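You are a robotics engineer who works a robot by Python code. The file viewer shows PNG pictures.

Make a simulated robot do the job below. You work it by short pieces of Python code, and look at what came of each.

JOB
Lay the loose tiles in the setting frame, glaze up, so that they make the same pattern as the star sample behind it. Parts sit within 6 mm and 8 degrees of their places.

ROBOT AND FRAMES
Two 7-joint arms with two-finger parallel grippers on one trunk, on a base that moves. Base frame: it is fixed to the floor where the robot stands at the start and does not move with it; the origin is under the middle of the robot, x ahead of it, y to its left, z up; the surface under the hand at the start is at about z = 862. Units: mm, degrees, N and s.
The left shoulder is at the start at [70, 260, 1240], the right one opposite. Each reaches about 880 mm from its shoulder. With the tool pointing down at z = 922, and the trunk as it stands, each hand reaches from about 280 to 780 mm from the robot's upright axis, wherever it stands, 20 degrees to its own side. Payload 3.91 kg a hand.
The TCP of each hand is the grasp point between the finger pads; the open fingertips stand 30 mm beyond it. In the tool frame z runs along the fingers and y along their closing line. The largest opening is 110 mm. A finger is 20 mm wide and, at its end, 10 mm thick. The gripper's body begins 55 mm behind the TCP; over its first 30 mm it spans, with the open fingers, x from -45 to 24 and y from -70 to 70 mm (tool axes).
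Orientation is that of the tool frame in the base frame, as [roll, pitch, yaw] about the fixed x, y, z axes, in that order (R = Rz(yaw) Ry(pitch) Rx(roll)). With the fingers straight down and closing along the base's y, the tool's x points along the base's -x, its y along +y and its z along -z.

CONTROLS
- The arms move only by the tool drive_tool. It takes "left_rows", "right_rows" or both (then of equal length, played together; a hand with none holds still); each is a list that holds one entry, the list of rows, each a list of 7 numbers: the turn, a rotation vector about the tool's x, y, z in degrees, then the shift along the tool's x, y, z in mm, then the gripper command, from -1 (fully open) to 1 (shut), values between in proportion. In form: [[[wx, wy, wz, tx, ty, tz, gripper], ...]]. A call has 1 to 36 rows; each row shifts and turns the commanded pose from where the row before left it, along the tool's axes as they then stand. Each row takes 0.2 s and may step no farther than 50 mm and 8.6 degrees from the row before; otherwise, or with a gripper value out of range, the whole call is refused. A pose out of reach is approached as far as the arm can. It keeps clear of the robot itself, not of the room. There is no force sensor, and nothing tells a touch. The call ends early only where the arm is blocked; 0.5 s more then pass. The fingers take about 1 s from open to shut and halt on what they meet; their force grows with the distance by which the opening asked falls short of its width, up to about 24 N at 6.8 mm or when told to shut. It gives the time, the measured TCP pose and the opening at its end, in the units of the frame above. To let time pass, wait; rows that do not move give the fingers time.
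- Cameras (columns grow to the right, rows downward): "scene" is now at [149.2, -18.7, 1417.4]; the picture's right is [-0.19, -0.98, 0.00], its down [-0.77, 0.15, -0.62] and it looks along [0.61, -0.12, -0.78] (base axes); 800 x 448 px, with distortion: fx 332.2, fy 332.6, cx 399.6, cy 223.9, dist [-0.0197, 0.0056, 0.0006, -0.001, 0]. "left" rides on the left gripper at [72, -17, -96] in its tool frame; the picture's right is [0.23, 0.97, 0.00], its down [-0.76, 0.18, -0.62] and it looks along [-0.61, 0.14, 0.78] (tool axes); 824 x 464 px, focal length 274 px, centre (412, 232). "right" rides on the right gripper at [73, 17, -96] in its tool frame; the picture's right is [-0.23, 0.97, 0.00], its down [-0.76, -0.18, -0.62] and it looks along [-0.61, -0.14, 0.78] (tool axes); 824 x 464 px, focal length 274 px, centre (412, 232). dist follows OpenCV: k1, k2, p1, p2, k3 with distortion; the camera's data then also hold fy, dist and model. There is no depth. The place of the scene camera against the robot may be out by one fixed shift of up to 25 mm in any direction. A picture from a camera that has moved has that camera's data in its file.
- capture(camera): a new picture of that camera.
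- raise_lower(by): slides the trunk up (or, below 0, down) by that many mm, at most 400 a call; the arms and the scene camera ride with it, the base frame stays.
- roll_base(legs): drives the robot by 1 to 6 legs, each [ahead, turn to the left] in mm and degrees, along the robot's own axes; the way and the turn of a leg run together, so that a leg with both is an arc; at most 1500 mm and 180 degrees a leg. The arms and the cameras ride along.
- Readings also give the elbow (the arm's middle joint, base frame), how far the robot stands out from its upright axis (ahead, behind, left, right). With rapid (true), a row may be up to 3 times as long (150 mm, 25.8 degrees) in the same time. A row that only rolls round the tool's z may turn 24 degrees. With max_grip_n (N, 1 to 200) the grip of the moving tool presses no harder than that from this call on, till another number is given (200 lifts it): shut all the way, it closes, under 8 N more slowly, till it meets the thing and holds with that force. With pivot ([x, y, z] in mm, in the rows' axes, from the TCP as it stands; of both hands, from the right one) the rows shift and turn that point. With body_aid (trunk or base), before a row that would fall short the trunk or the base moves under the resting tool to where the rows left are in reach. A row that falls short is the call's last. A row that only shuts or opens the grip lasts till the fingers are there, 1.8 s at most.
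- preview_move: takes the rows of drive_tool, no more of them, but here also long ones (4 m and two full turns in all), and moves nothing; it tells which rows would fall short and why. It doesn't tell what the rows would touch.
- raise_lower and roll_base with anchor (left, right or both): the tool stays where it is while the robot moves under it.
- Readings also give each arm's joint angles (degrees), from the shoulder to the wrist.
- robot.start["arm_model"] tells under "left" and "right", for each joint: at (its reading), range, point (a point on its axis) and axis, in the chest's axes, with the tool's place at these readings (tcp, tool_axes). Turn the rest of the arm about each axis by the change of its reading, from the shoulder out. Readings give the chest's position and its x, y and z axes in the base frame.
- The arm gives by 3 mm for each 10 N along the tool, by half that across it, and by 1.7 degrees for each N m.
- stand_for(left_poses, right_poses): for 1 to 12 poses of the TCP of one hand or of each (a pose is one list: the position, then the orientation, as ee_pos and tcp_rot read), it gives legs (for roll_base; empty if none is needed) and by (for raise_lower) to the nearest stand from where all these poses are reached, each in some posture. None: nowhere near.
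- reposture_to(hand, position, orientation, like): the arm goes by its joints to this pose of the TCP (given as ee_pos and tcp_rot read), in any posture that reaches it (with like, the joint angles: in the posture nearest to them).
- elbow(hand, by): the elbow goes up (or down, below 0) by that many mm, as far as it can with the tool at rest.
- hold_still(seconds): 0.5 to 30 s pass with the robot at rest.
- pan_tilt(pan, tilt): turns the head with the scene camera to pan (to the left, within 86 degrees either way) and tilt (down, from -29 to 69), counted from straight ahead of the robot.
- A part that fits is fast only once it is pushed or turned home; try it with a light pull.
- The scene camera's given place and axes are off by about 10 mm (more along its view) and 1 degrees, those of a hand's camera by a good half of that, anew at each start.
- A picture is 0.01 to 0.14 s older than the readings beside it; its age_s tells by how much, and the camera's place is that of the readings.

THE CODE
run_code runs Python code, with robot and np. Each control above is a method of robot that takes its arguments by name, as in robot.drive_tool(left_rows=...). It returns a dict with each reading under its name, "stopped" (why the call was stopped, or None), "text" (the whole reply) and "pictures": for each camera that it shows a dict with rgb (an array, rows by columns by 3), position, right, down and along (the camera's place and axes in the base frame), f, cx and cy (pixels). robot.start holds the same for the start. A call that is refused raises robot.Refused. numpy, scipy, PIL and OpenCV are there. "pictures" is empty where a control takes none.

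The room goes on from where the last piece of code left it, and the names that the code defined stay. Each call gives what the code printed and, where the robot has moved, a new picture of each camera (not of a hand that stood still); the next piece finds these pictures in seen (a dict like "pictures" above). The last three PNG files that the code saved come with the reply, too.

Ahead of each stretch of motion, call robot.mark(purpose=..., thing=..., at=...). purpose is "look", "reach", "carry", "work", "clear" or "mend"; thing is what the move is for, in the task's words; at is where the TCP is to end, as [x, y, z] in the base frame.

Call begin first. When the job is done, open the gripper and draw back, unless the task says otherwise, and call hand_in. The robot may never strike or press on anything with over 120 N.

Request:
begin()

```text
The code runs in /workdir/runs/start0.
time: 0.0
left_ee_pos: [567.1, 279.6, 1123.5]
left_tcp_rot: [-180.0, 0.0, 180.0]
left_width: 109.9
left_joint angles: [118.5, 30.3, -112.7, 88.3, -83.4, 24.5, 144.5]
left_elbow: [378.2, 423.2, 1391.5]
right_ee_pos: [449.4, -79.1, 1280.5]
right_tcp_rot: [179.9, 0.0, 180.0]
right_width: 110.1
right_joint angles: [154.8, 4.6, -130.3, 101.6, -43.2, 57.1, -172.2]
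right_elbow: [250.3, -265.9, 1575.6]
trunk travel left (down, up): [-750.0, 190.0]
robot x, y, heading: [-0.1, -3.5, 0.0]
stands out: [621.0, 284.0, 507.0, 338.0]
chest position: [-0.4, 0.0, 1244.4]
chest axes: [[1.0, 0.0, -0.0002], [0.0, 1.0, -0.0001], [0.0002, 0.0001, 1.0]]
head pan, tilt: [-10.8, 51.4]
at 0 s; pictures: scene, right, left
```

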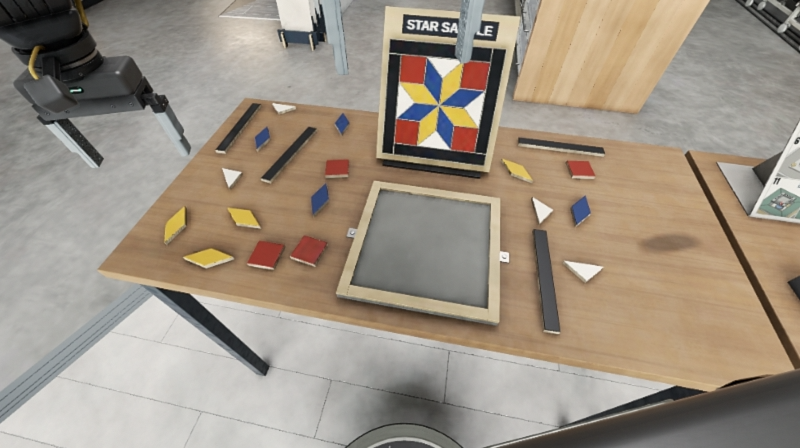

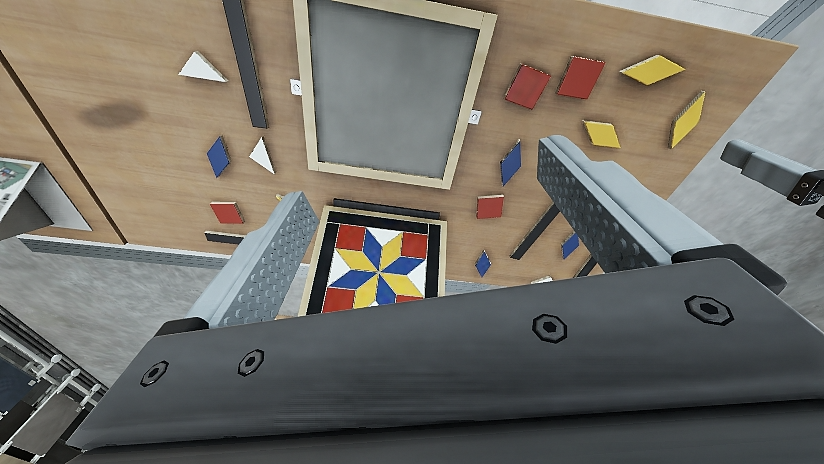

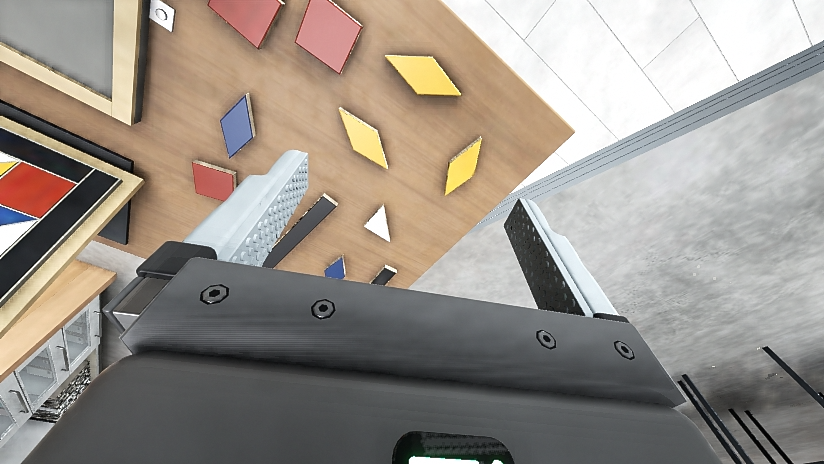

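```python
import cv2, pickle, json
from PIL import Image
S=robot.start
print(S.keys())
for k,p in S['pictures'].items():
    print(k,{a:(b if a!='rgb' else b.shape) for a,b in p.items()})
print(S['arm_model'])
def up(img,box,s,name):
    x0,y0,x1,y1=box
    c=cv2.resize(img[y0:y1,x0:x1],None,fx=s,fy=s,interpolation=cv2.INTER_CUBIC)
    Image.fromarray(c).save(name)
sc=S['pictures']['scene']['rgb']
up(sc,(350,0,540,190),6,'a.png')
up(sc,(90,80,420,330),4,'b.png')
up(sc,(320,120,680,360),4,'c.png')
```

```text
dict_keys(['stopped', 'text', 'time', 'left_ee_pos', 'left_tcp_rot', 'left_width', 'left_joint angles', 'left_elbow', 'right_ee_pos', 'right_tcp_rot', 'right_width', 'right_joint angles', 'right_elbow', 'trunk travel left (down, up)', 'robot x, y, heading', 'stands out', 'chest position', 'chest axes', 'head pan, tilt', 'pictures', 'arm_model'])
scene {'position': array([ 149.2,  -18.7, 1417.4]), 'right': array([-1.876e-01, -9.823e-01,  1.000e-04]), 'down': array([-0.7673,  0.1464, -0.6243]), 'along': array([ 0.6132, -0.1172, -0.7812]), 'f': 332.2, 'cx': 399.6, 'cy': 223.9, 'fy': 332.6, 'dist': array([-0.0197,  0.0056,  0.0006, -0.001 ,  0.    ]), 'model': 'radial', 'age_s': 0.024, 'rgb': (448, 800, 3)}
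right {'position': array([ 377.8,  -62.1, 1376.4]), 'right': array([0.2277, 0.9737, 0.0011]), 'down': array([ 0.7614, -0.1788,  0.6231]), 'along': array([ 0.6069, -0.1409, -0.7822]), 'f': 273.9, 'cx': 412.0, 'cy': 232.0, 'age_s': 0.034, 'rgb': (464, 824, 3)}
left {'position': array([ 494.4,  265.1, 1220.7]), 'right': array([-2.270e-01,  9.739e-01, -7.000e-04]), 'down': array([0.7618, 0.178 , 0.6228]), 'along': array([ 0.6067,  0.1409, -0.7823]), 'f': 273.9, 'cx': 412.0, 'cy': 232.0, 'age_s': 0.034, 'rgb': (464, 824, 3)}
{'left': {'at': [118.46, 30.33, -112.69, 88.3, -83.41, 24.52, 144.51], 'range': [[-66.0, 170.0], [-23.0, 147.0], [-147.0, 147.0], [2.0, 144.0], [-84.0, 84.0], [-115.0, 115.0], [-172.0, 172.0]], 'point': [[69.8, 187.7, -3.9], [69.8, 260.0, -3.9], [155.9, 317.4, 42.8], [375.3, 426.4, 148.2], [541.2, 261.6, 136.7], [567.3, 280.3, 66.2], [567.3, 280.3, 11.2]], 'axis': [[0.0, -1.0, -0.0001], [-0.4767, -0.0001, 0.8791], [-0.7587, -0.505, -0.4115], [0.2685, 0.333, -0.9039], [-0.7408, -0.5284, -0.4148], [-0.5809, 0.814, 0.0004], [0.0005, -0.0001, 1.0]], 'slides': [False, False, False, False, False, False, False], 'tcp': [567.2, 280.3, -123.8], 'tool_axes': [[-1.0, -0.0004, 0.0005], [-0.0004, 1.0, 0.0001], [-0.0005, 0.0001, -1.0]]}, 'right': {'at': [154.83, 4.63, -130.31, 101.6, -43.16, 57.06, -172.21], 'range': [[-66.0, 170.0], [-23.0, 147.0], [-147.0, 147.0], [2.0, 144.0], [-84.0, 84.0], [-115.0, 115.0], [-172.0, 172.0]], 'point': [[69.8, -187.9, -3.9], [69.8, -260.3, -3.9], [117.9, -269.4, 98.5], [249.1, -267.3, 330.6], [385.0, -88.4, 264.7], [449.5, -79.6, 222.6], [449.6, -79.5, 167.6]], 'axis': [[0.0, -1.0, -0.0001], [0.9051, 0.0, -0.4251], [0.4237, -0.0808, 0.9022], [-0.6681, 0.6447, 0.3715], [0.5381, 0.0738, 0.8396], [-0.1359, 0.9907, 0.0], [0.0008, 0.0001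, -1.0]], 'slides': [False, False, False, False, False, False, False], 'tcp': [449.7, -79.5, 32.6], 'tool_axes': [[-1.0, -0.0003, -0.0008], [-0.0003, 1.0, 0.0001], [0.0008, 0.0001, -1.0]]}}
at 0 s; pictures: a.png, b.png, c.png
```

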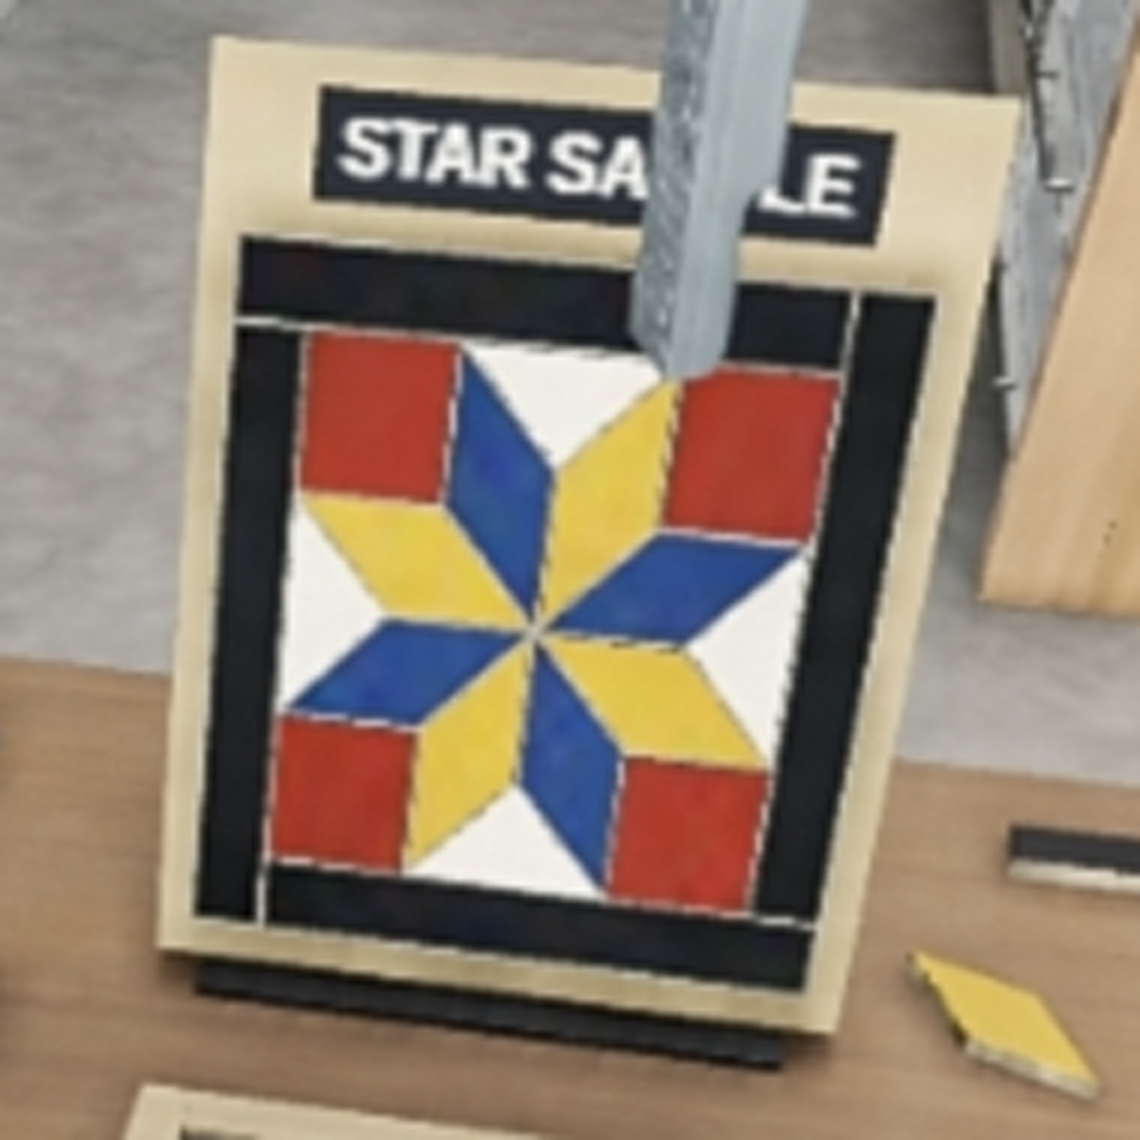

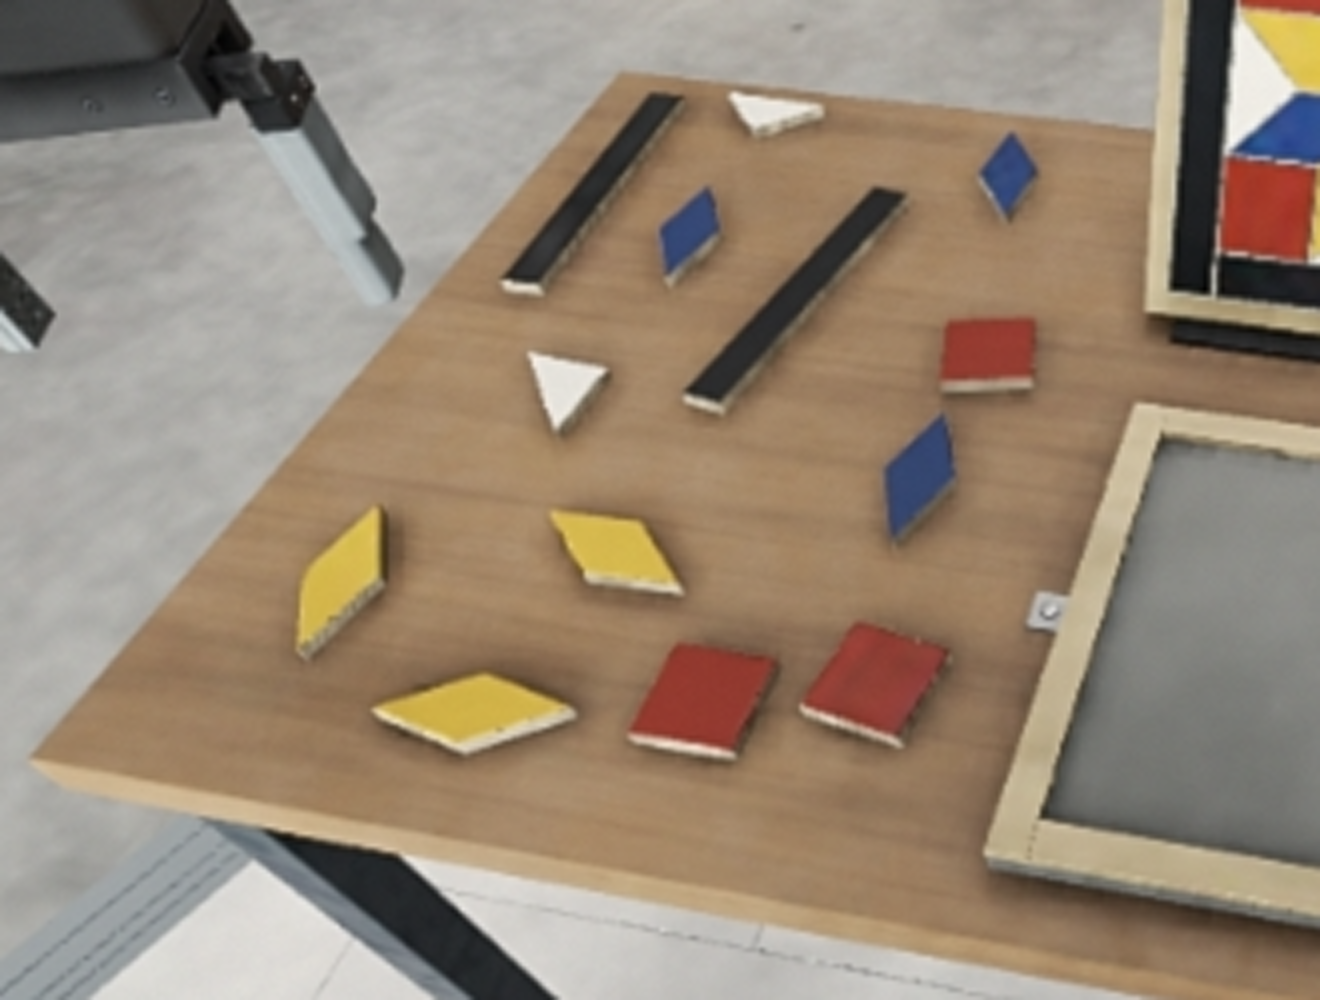

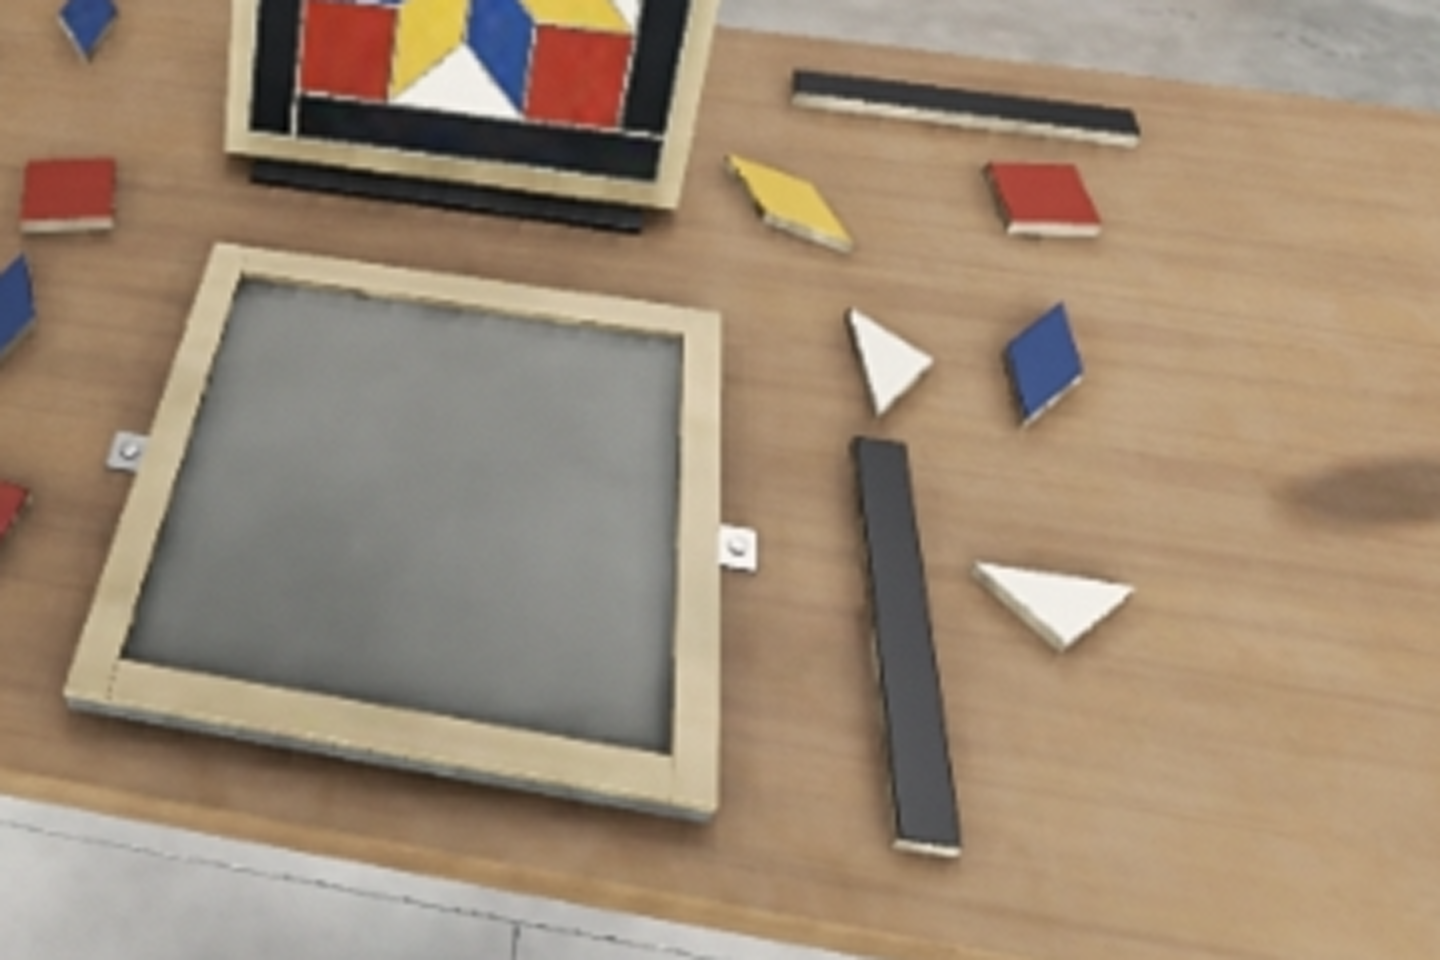

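```python
from scipy.spatial.transform import Rotation as Rot
def camR(p): return np.array([p['right'],p['down'],p['along']],float)
def proj(p,P):
    P=np.asarray(P,float); sh=P.shape[:-1]
    q=(P.reshape(-1,3)-p['position'])@camR(p).T
    x=q[:,0]/q[:,2]; y=q[:,1]/q[:,2]
    if 'dist' in p and p['dist'] is not None:
        k1,k2,p1,p2,k3=p['dist']; r2=x*x+y*y
        f=1+k1*r2+k2*r2*r2+k3*r2**3
        x,y=x*f+2*p1*x*y+p2*(r2+2*x*x), y*f+p1*(r2+2*y*y)+2*p2*x*y
    u=p['f']*x+p['cx']; v=p.get('fy',p['f'])*y+p['cy']
    u[q[:,2]<=0]=-1e4
    return np.stack([u,v],-1).reshape(sh+(2,))
def ray(p,uv):
    uv=np.asarray(uv,float).reshape(-1,2)
    if 'dist' in p and p['dist'] is not None:
        K=np.array([[p['f'],0,p['cx']],[0,p.get('fy',p['f']),p['cy']],[0,0,1]])
        xy=cv2.undistortPoints(uv.reshape(-1,1,2),K,np.array(p['dist'],float)).reshape(-1,2)
    else:
        xy=(uv-[p['cx'],p['cy']])/p['f']
    return np.c_[xy,np.ones(len(xy))]@camR(p)
def back(p,uv,z):
    d=ray(p,uv); t=(z-p['position'][2])/d[:,2]
    return p['position']+d*t[:,None]
def topview(p,z,xr,yr,s,grid=50):
    # image up=+x, left=+y
    xs=np.arange(xr[1],xr[0],-1/s); ys=np.arange(yr[1],yr[0],-1/s)
    X,Y=np.meshgrid(xs,ys,indexing='ij')
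    uv=proj(p,np.stack([X,Y,np.full_like(X,z)],-1)).astype(np.float32)
    im=cv2.remap(p['rgb'],uv[...,0],uv[...,1],cv2.INTER_CUBIC)
    if grid:
        im=im.copy()
        for x in np.arange(np.ceil(xr[0]/grid)*grid,xr[1],grid):
            r=int(round((xr[1]-x)*s)); cv2.line(im,(0,r),(12,r),(0,255,0),1); cv2.putText(im,str(int(x)),(14,r+4),0,0.4,(0,255,0),1)
            for y in np.arange(np.ceil(yr[0]/grid)*grid,yr[1],grid):
                c=int(round((yr[1]-y)*s)); cv2.circle(im,(c,r),1,(0,255,0),-1)
        for y in np.arange(np.ceil(yr[0]/grid)*grid,yr[1],grid):
            c=int(round((yr[1]-y)*s)); cv2.line(im,(c,0),(c,12),(0,255,0),1); cv2.putText(im,str(int(y)),(c-12,24),0,0.4,(0,255,0),1)
    return im
def save(im,n): Image.fromarray(im).save(n)
P0=S['pictures']
for k in P0: save(topview(P0[k],870,(300,950),(-550,500),1.4),'t_%s.png'%k)
```

```text
at 0 s; pictures: t_scene.png, t_right.png, t_left.png
```

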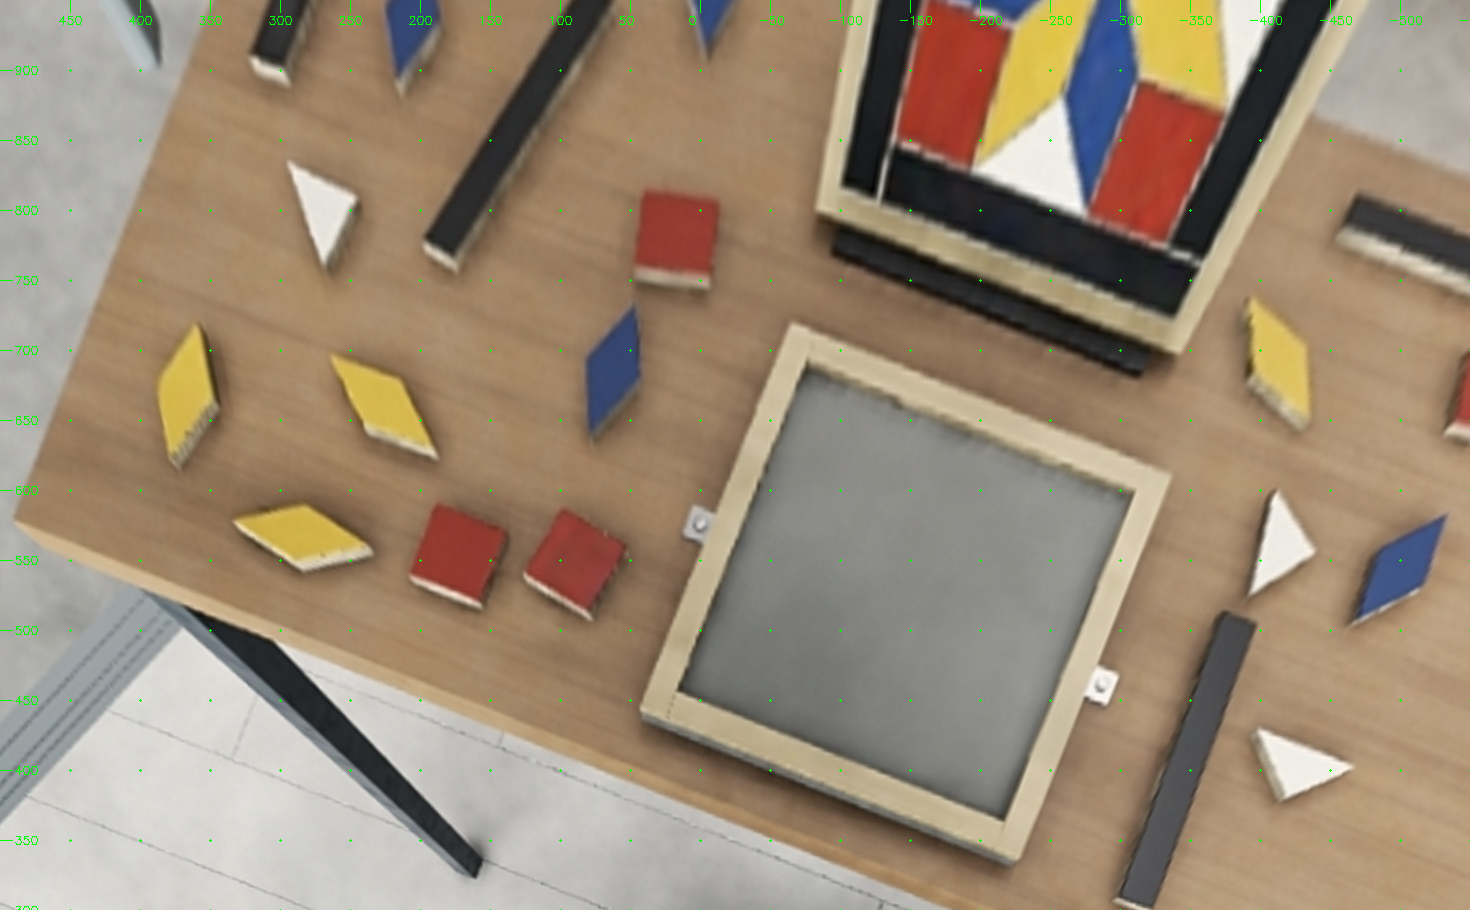

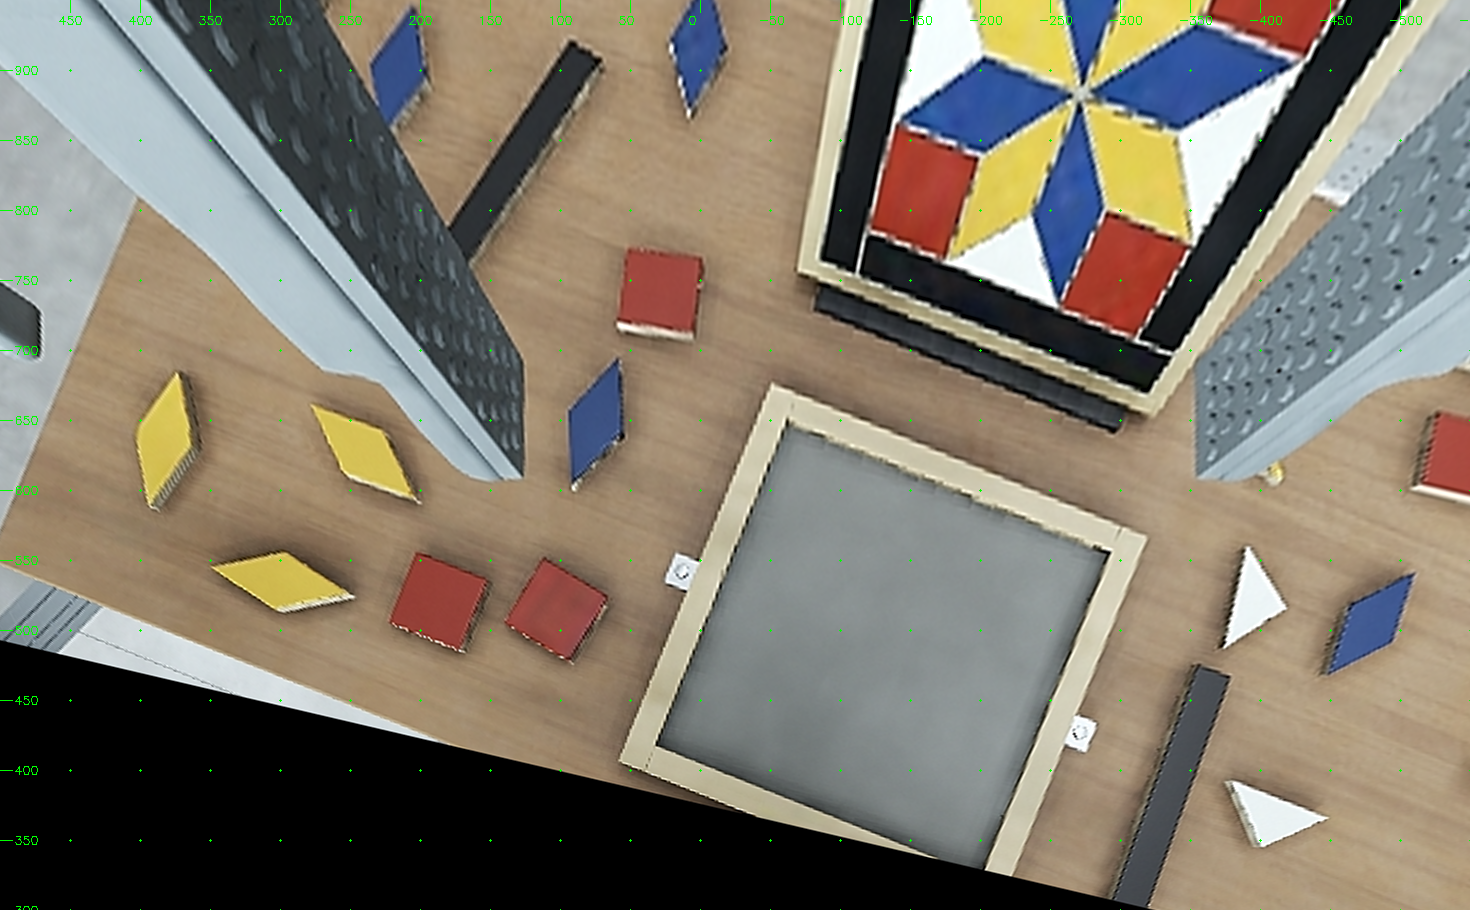

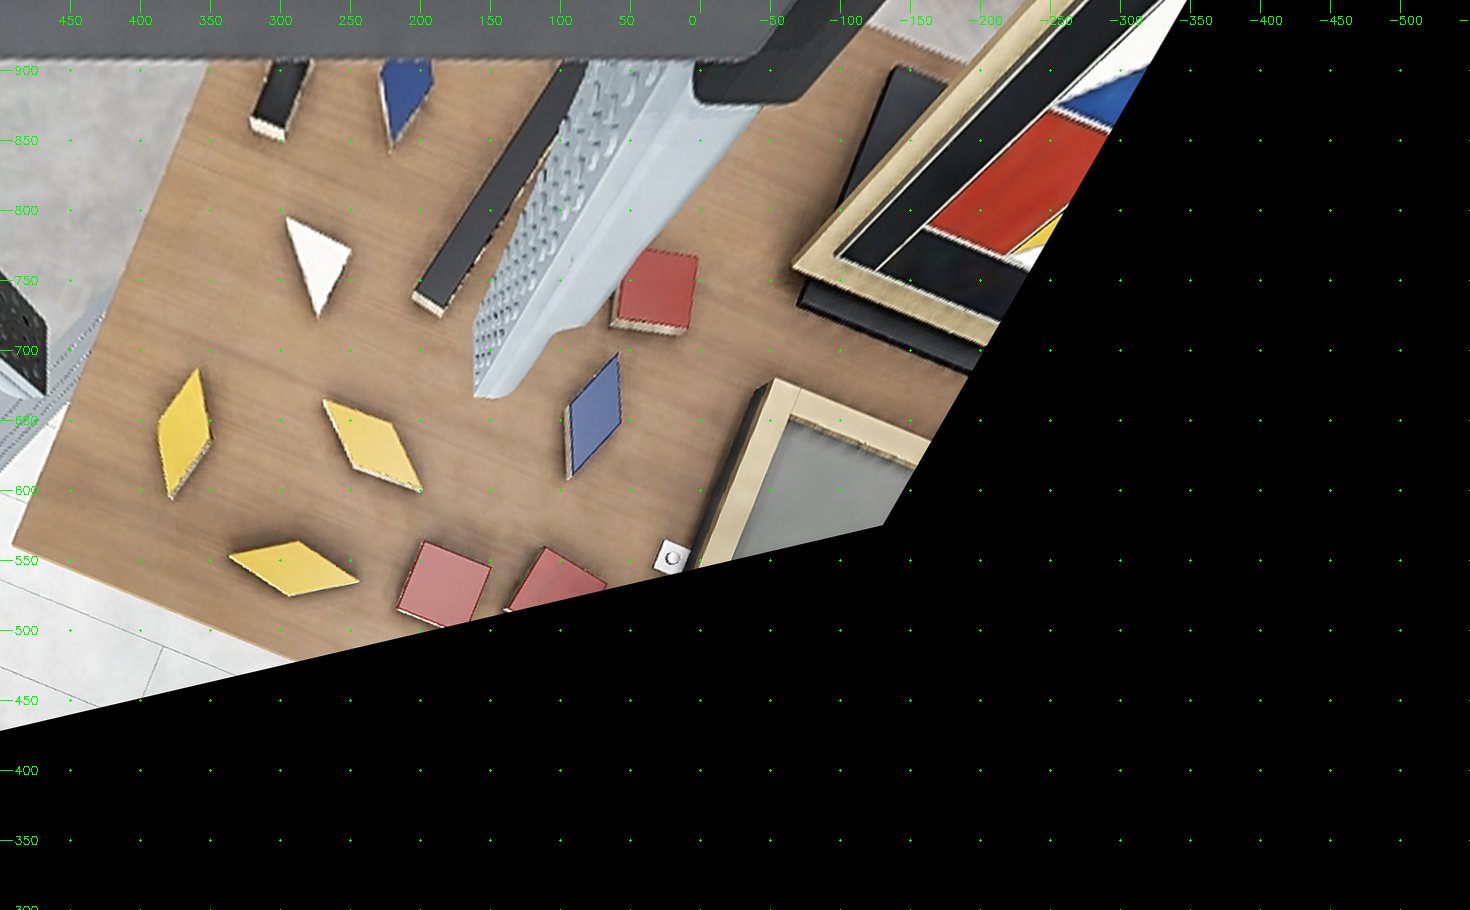

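```python
up(P0['left']['rgb'],(0,0,300,220),5,'a.png')
up(P0['left']['rgb'],(270,0,520,300),4,'b.png')
up(P0['right']['rgb'],(160,0,540,320),4,'c.png')
print(S['text'])
```

```text
time: 0.0
left_ee_pos: [567.1, 279.6, 1123.5]
left_tcp_rot: [-180.0, 0.0, 180.0]
left_width: 109.9
left_joint angles: [118.5, 30.3, -112.7, 88.3, -83.4, 24.5, 144.5]
left_elbow: [378.2, 423.2, 1391.5]
right_ee_pos: [449.4, -79.1, 1280.5]
right_tcp_rot: [179.9, 0.0, 180.0]
right_width: 110.1
right_joint angles: [154.8, 4.6, -130.3, 101.6, -43.2, 57.1, -172.2]
right_elbow: [250.3, -265.9, 1575.6]
trunk travel left (down, up): [-750.0, 190.0]
robot x, y, heading: [-0.1, -3.5, 0.0]
stands out: [621.0, 284.0, 507.0, 338.0]
chest position: [-0.4, 0.0, 1244.4]
chest axes: [[1.0, 0.0, -0.0002], [0.0, 1.0, -0.0001], [0.0002, 0.0001, 1.0]]
head pan, tilt: [-10.8, 51.4]
at 0 s; pictures: a.png, b.png, c.png
```

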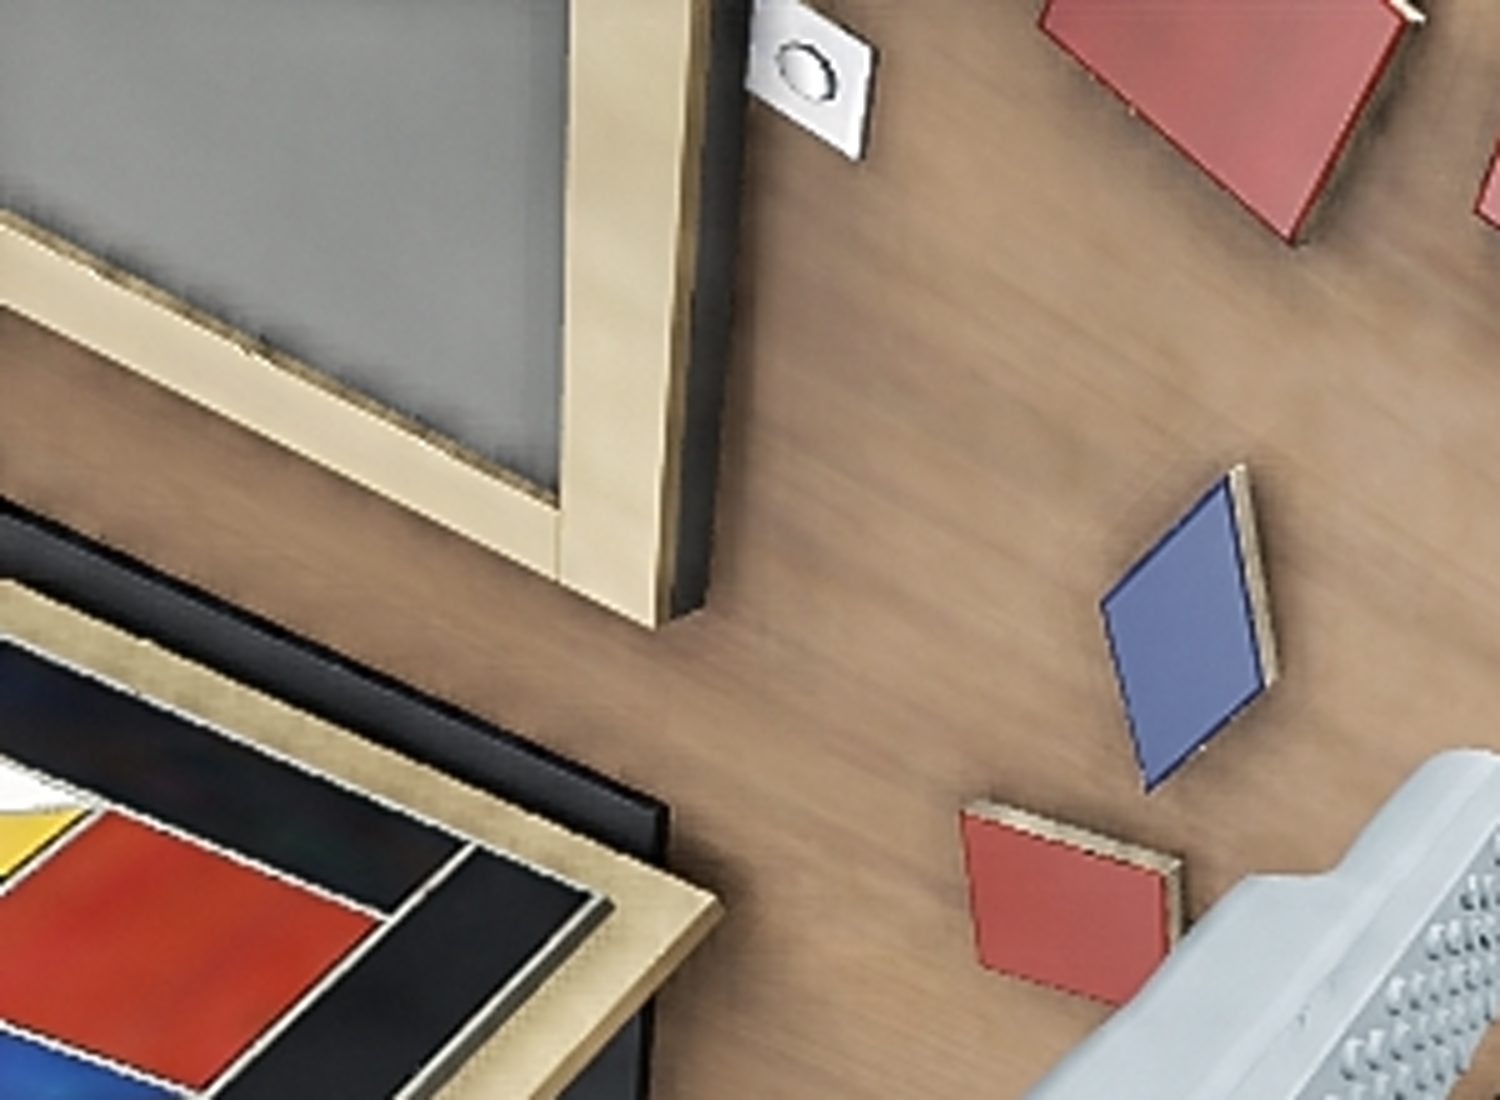

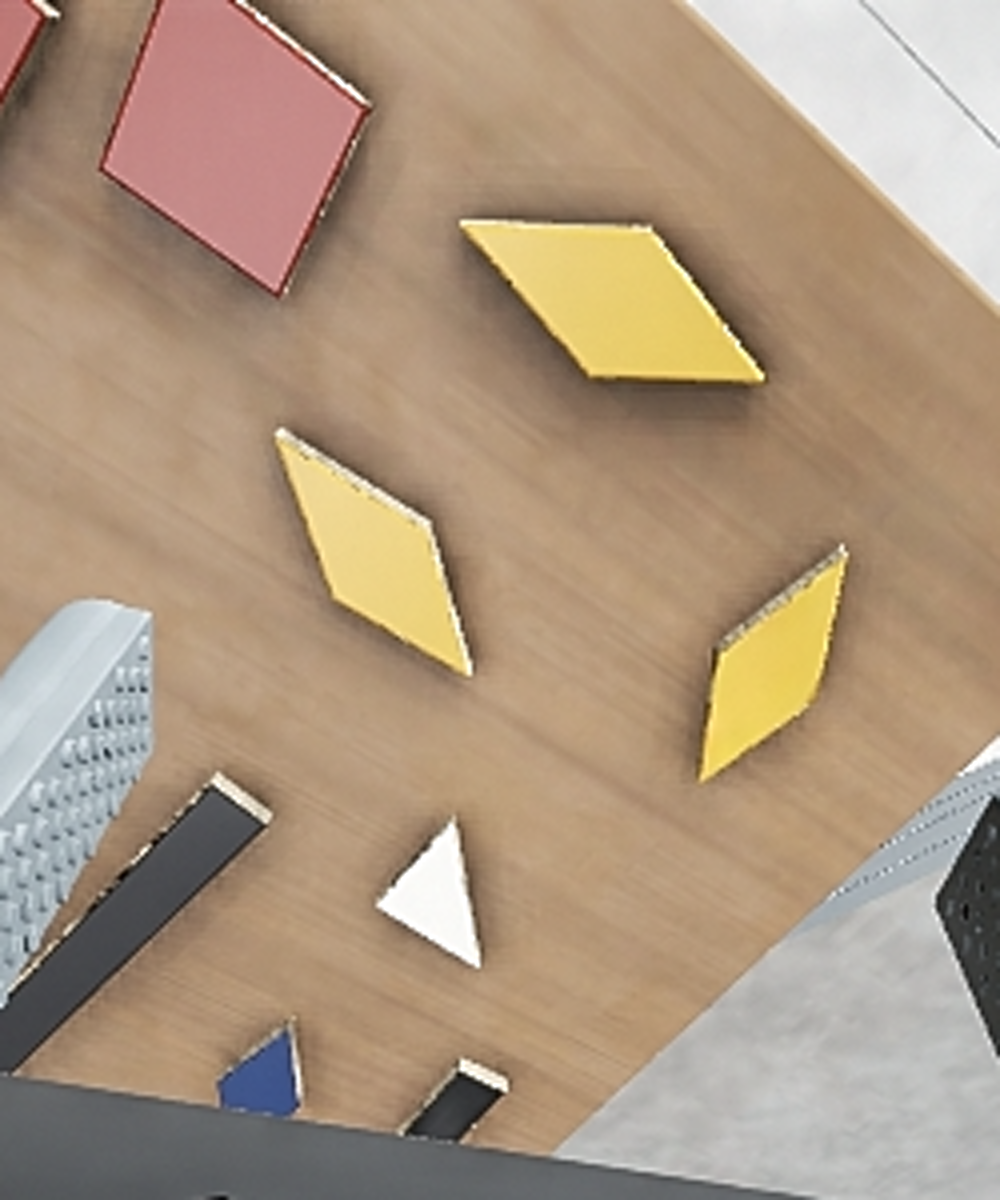

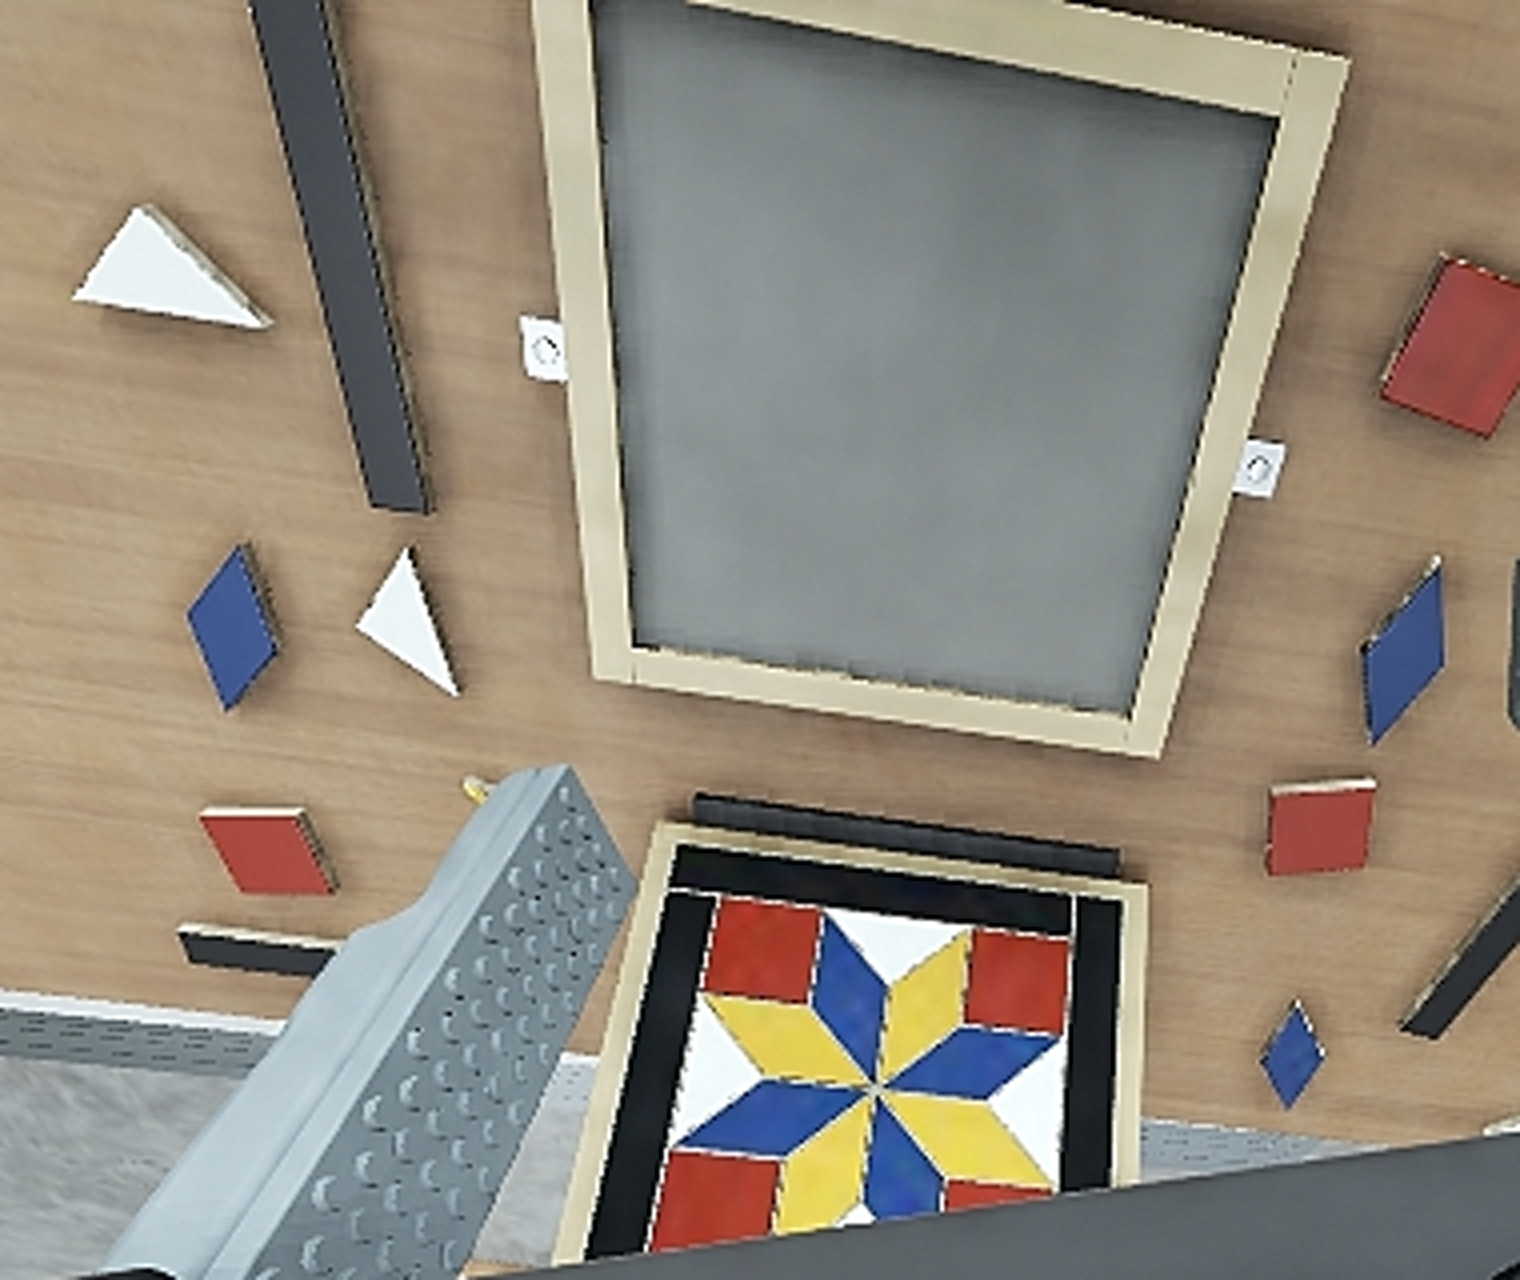

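```python
from scipy.optimize import least_squares
from scipy.ndimage import map_coordinates, gaussian_filter
def px(o,s,L): return np.array([[o[0]+(X+.5)/s-.5,o[1]+(Y+.5)/s-.5] for X,Y in L])
b=lambda L:px((90,80),4,L); c=lambda L:px((320,120),4,L)
clk={'K1':b([(503,278),(543,283),(684,97),(650,93)]),'W1':b([(729,93),(823,106),(755,129)]),
'B1':b([(709,186),(719,229),(668,277),(659,235)]),'B2':b([(1012,132),(1037,171),(1005,214),(979,173)]),
'K2':b([(686,395),(722,402),(906,193),(873,187)]),'R1':b([(946,321),(1035,318),(1033,377),(941,381)]),
'W2':b([(528,352),(607,368),(557,428)]),'B3':b([(944,414),(955,476),(894,537),(883,473)]),
'Y1':b([(380,506),(384,577),(298,650),(302,576)]),'Y2':b([(551,512),(640,519),(681,586),(587,575)]),
'Y3':b([(374,711),(485,673),(575,708),(464,745)]),'R2':b([(679,643),(778,660),(735,749),(630,733)]),
'R3':b([(857,622),(950,650),(902,738),(802,705)]),
'K3':c([(795,71),(1133,111),(1139,135),(795,93)]),'Y4':c([(729,155),(807,181),(851,240),(768,212)]),
'R4':c([(988,163),(1073,164),(1101,224),(1012,223)]),'W3':c([(852,309),(932,360),(879,413)]),
'B4':c([(1062,301),(1082,371),(1026,420),(1008,347)]),'K4':c([(857,437),(905,442),(960,846),(897,839)]),
'W4':c([(977,562),(1135,589),(1064,644)]),
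'FO':c([(217,243),(720,312),(716,808),(66,692)]),'FI':c([(241,274),(684,335),(671,755),(120,658)])}
for k,v in clk.items():
    Q=back(P0['scene'],v,880 if k[0]=='F' else 871)[:,:2]
    print(k,Q.mean(0).round(0),np.linalg.norm(Q-np.roll(Q,-1,0),axis=1).round(1))
up(P0['right']['rgb'],(470,30,740,300),5,'a.png')
```

```text
K1 [1008.  270.] [ 28.2 218.2  27.6 218.7]
W1 [1076.  157.] [76.1 52.6 56.4]
B1 [938. 205.] [51.9 54.1 47.3 58. ]
B2 [964. -10.] [52.9 52.1 52.5 53.1]
K2 [864. 129.] [ 23.7 218.8  24.9 219.4]
R1 [782.  16.] [55.3 53.7 54.8 54.5]
W2 [801. 269.] [55.  52.8 76.3]
B3 [685.  62.] [51.  52.3 49.1 54.6]
Y1 [669. 367.] [55.1 53.5 51.8 54.1]
Y2 [661. 226.] [51.  58.2 52.4 55.7]
Y3 [567. 283.] [52.  55.8 51.6 55. ]
R2 [554. 172.] [53.7 52.7 53.7 54.3]
R3 [549.  88.] [53.2 54.2 55.3 53.6]
K3 [ 758. -564.] [216.8  24.8 216.8  24. ]
Y4 [ 694. -413.] [49.9 53.9 50.4 53.9]
R4 [ 668. -570.] [53.7 54.5 53.9 54.5]
W3 [ 559. -414.] [51.5 54.  75.5]
B4 [ 544. -500.] [53.  54.4 52.  55.2]
K4 [ 407. -348.] [ 24.6 217.   26.1 217.4]
W4 [ 404. -427.] [73.7 53.8 52.6]
FO [ 521. -145.] [286.5 289.9 284.7 290. ]
FI [ 521. -144.] [247.9 248.2 246.5 247.3]
at 0 s; pictures: a.png
```

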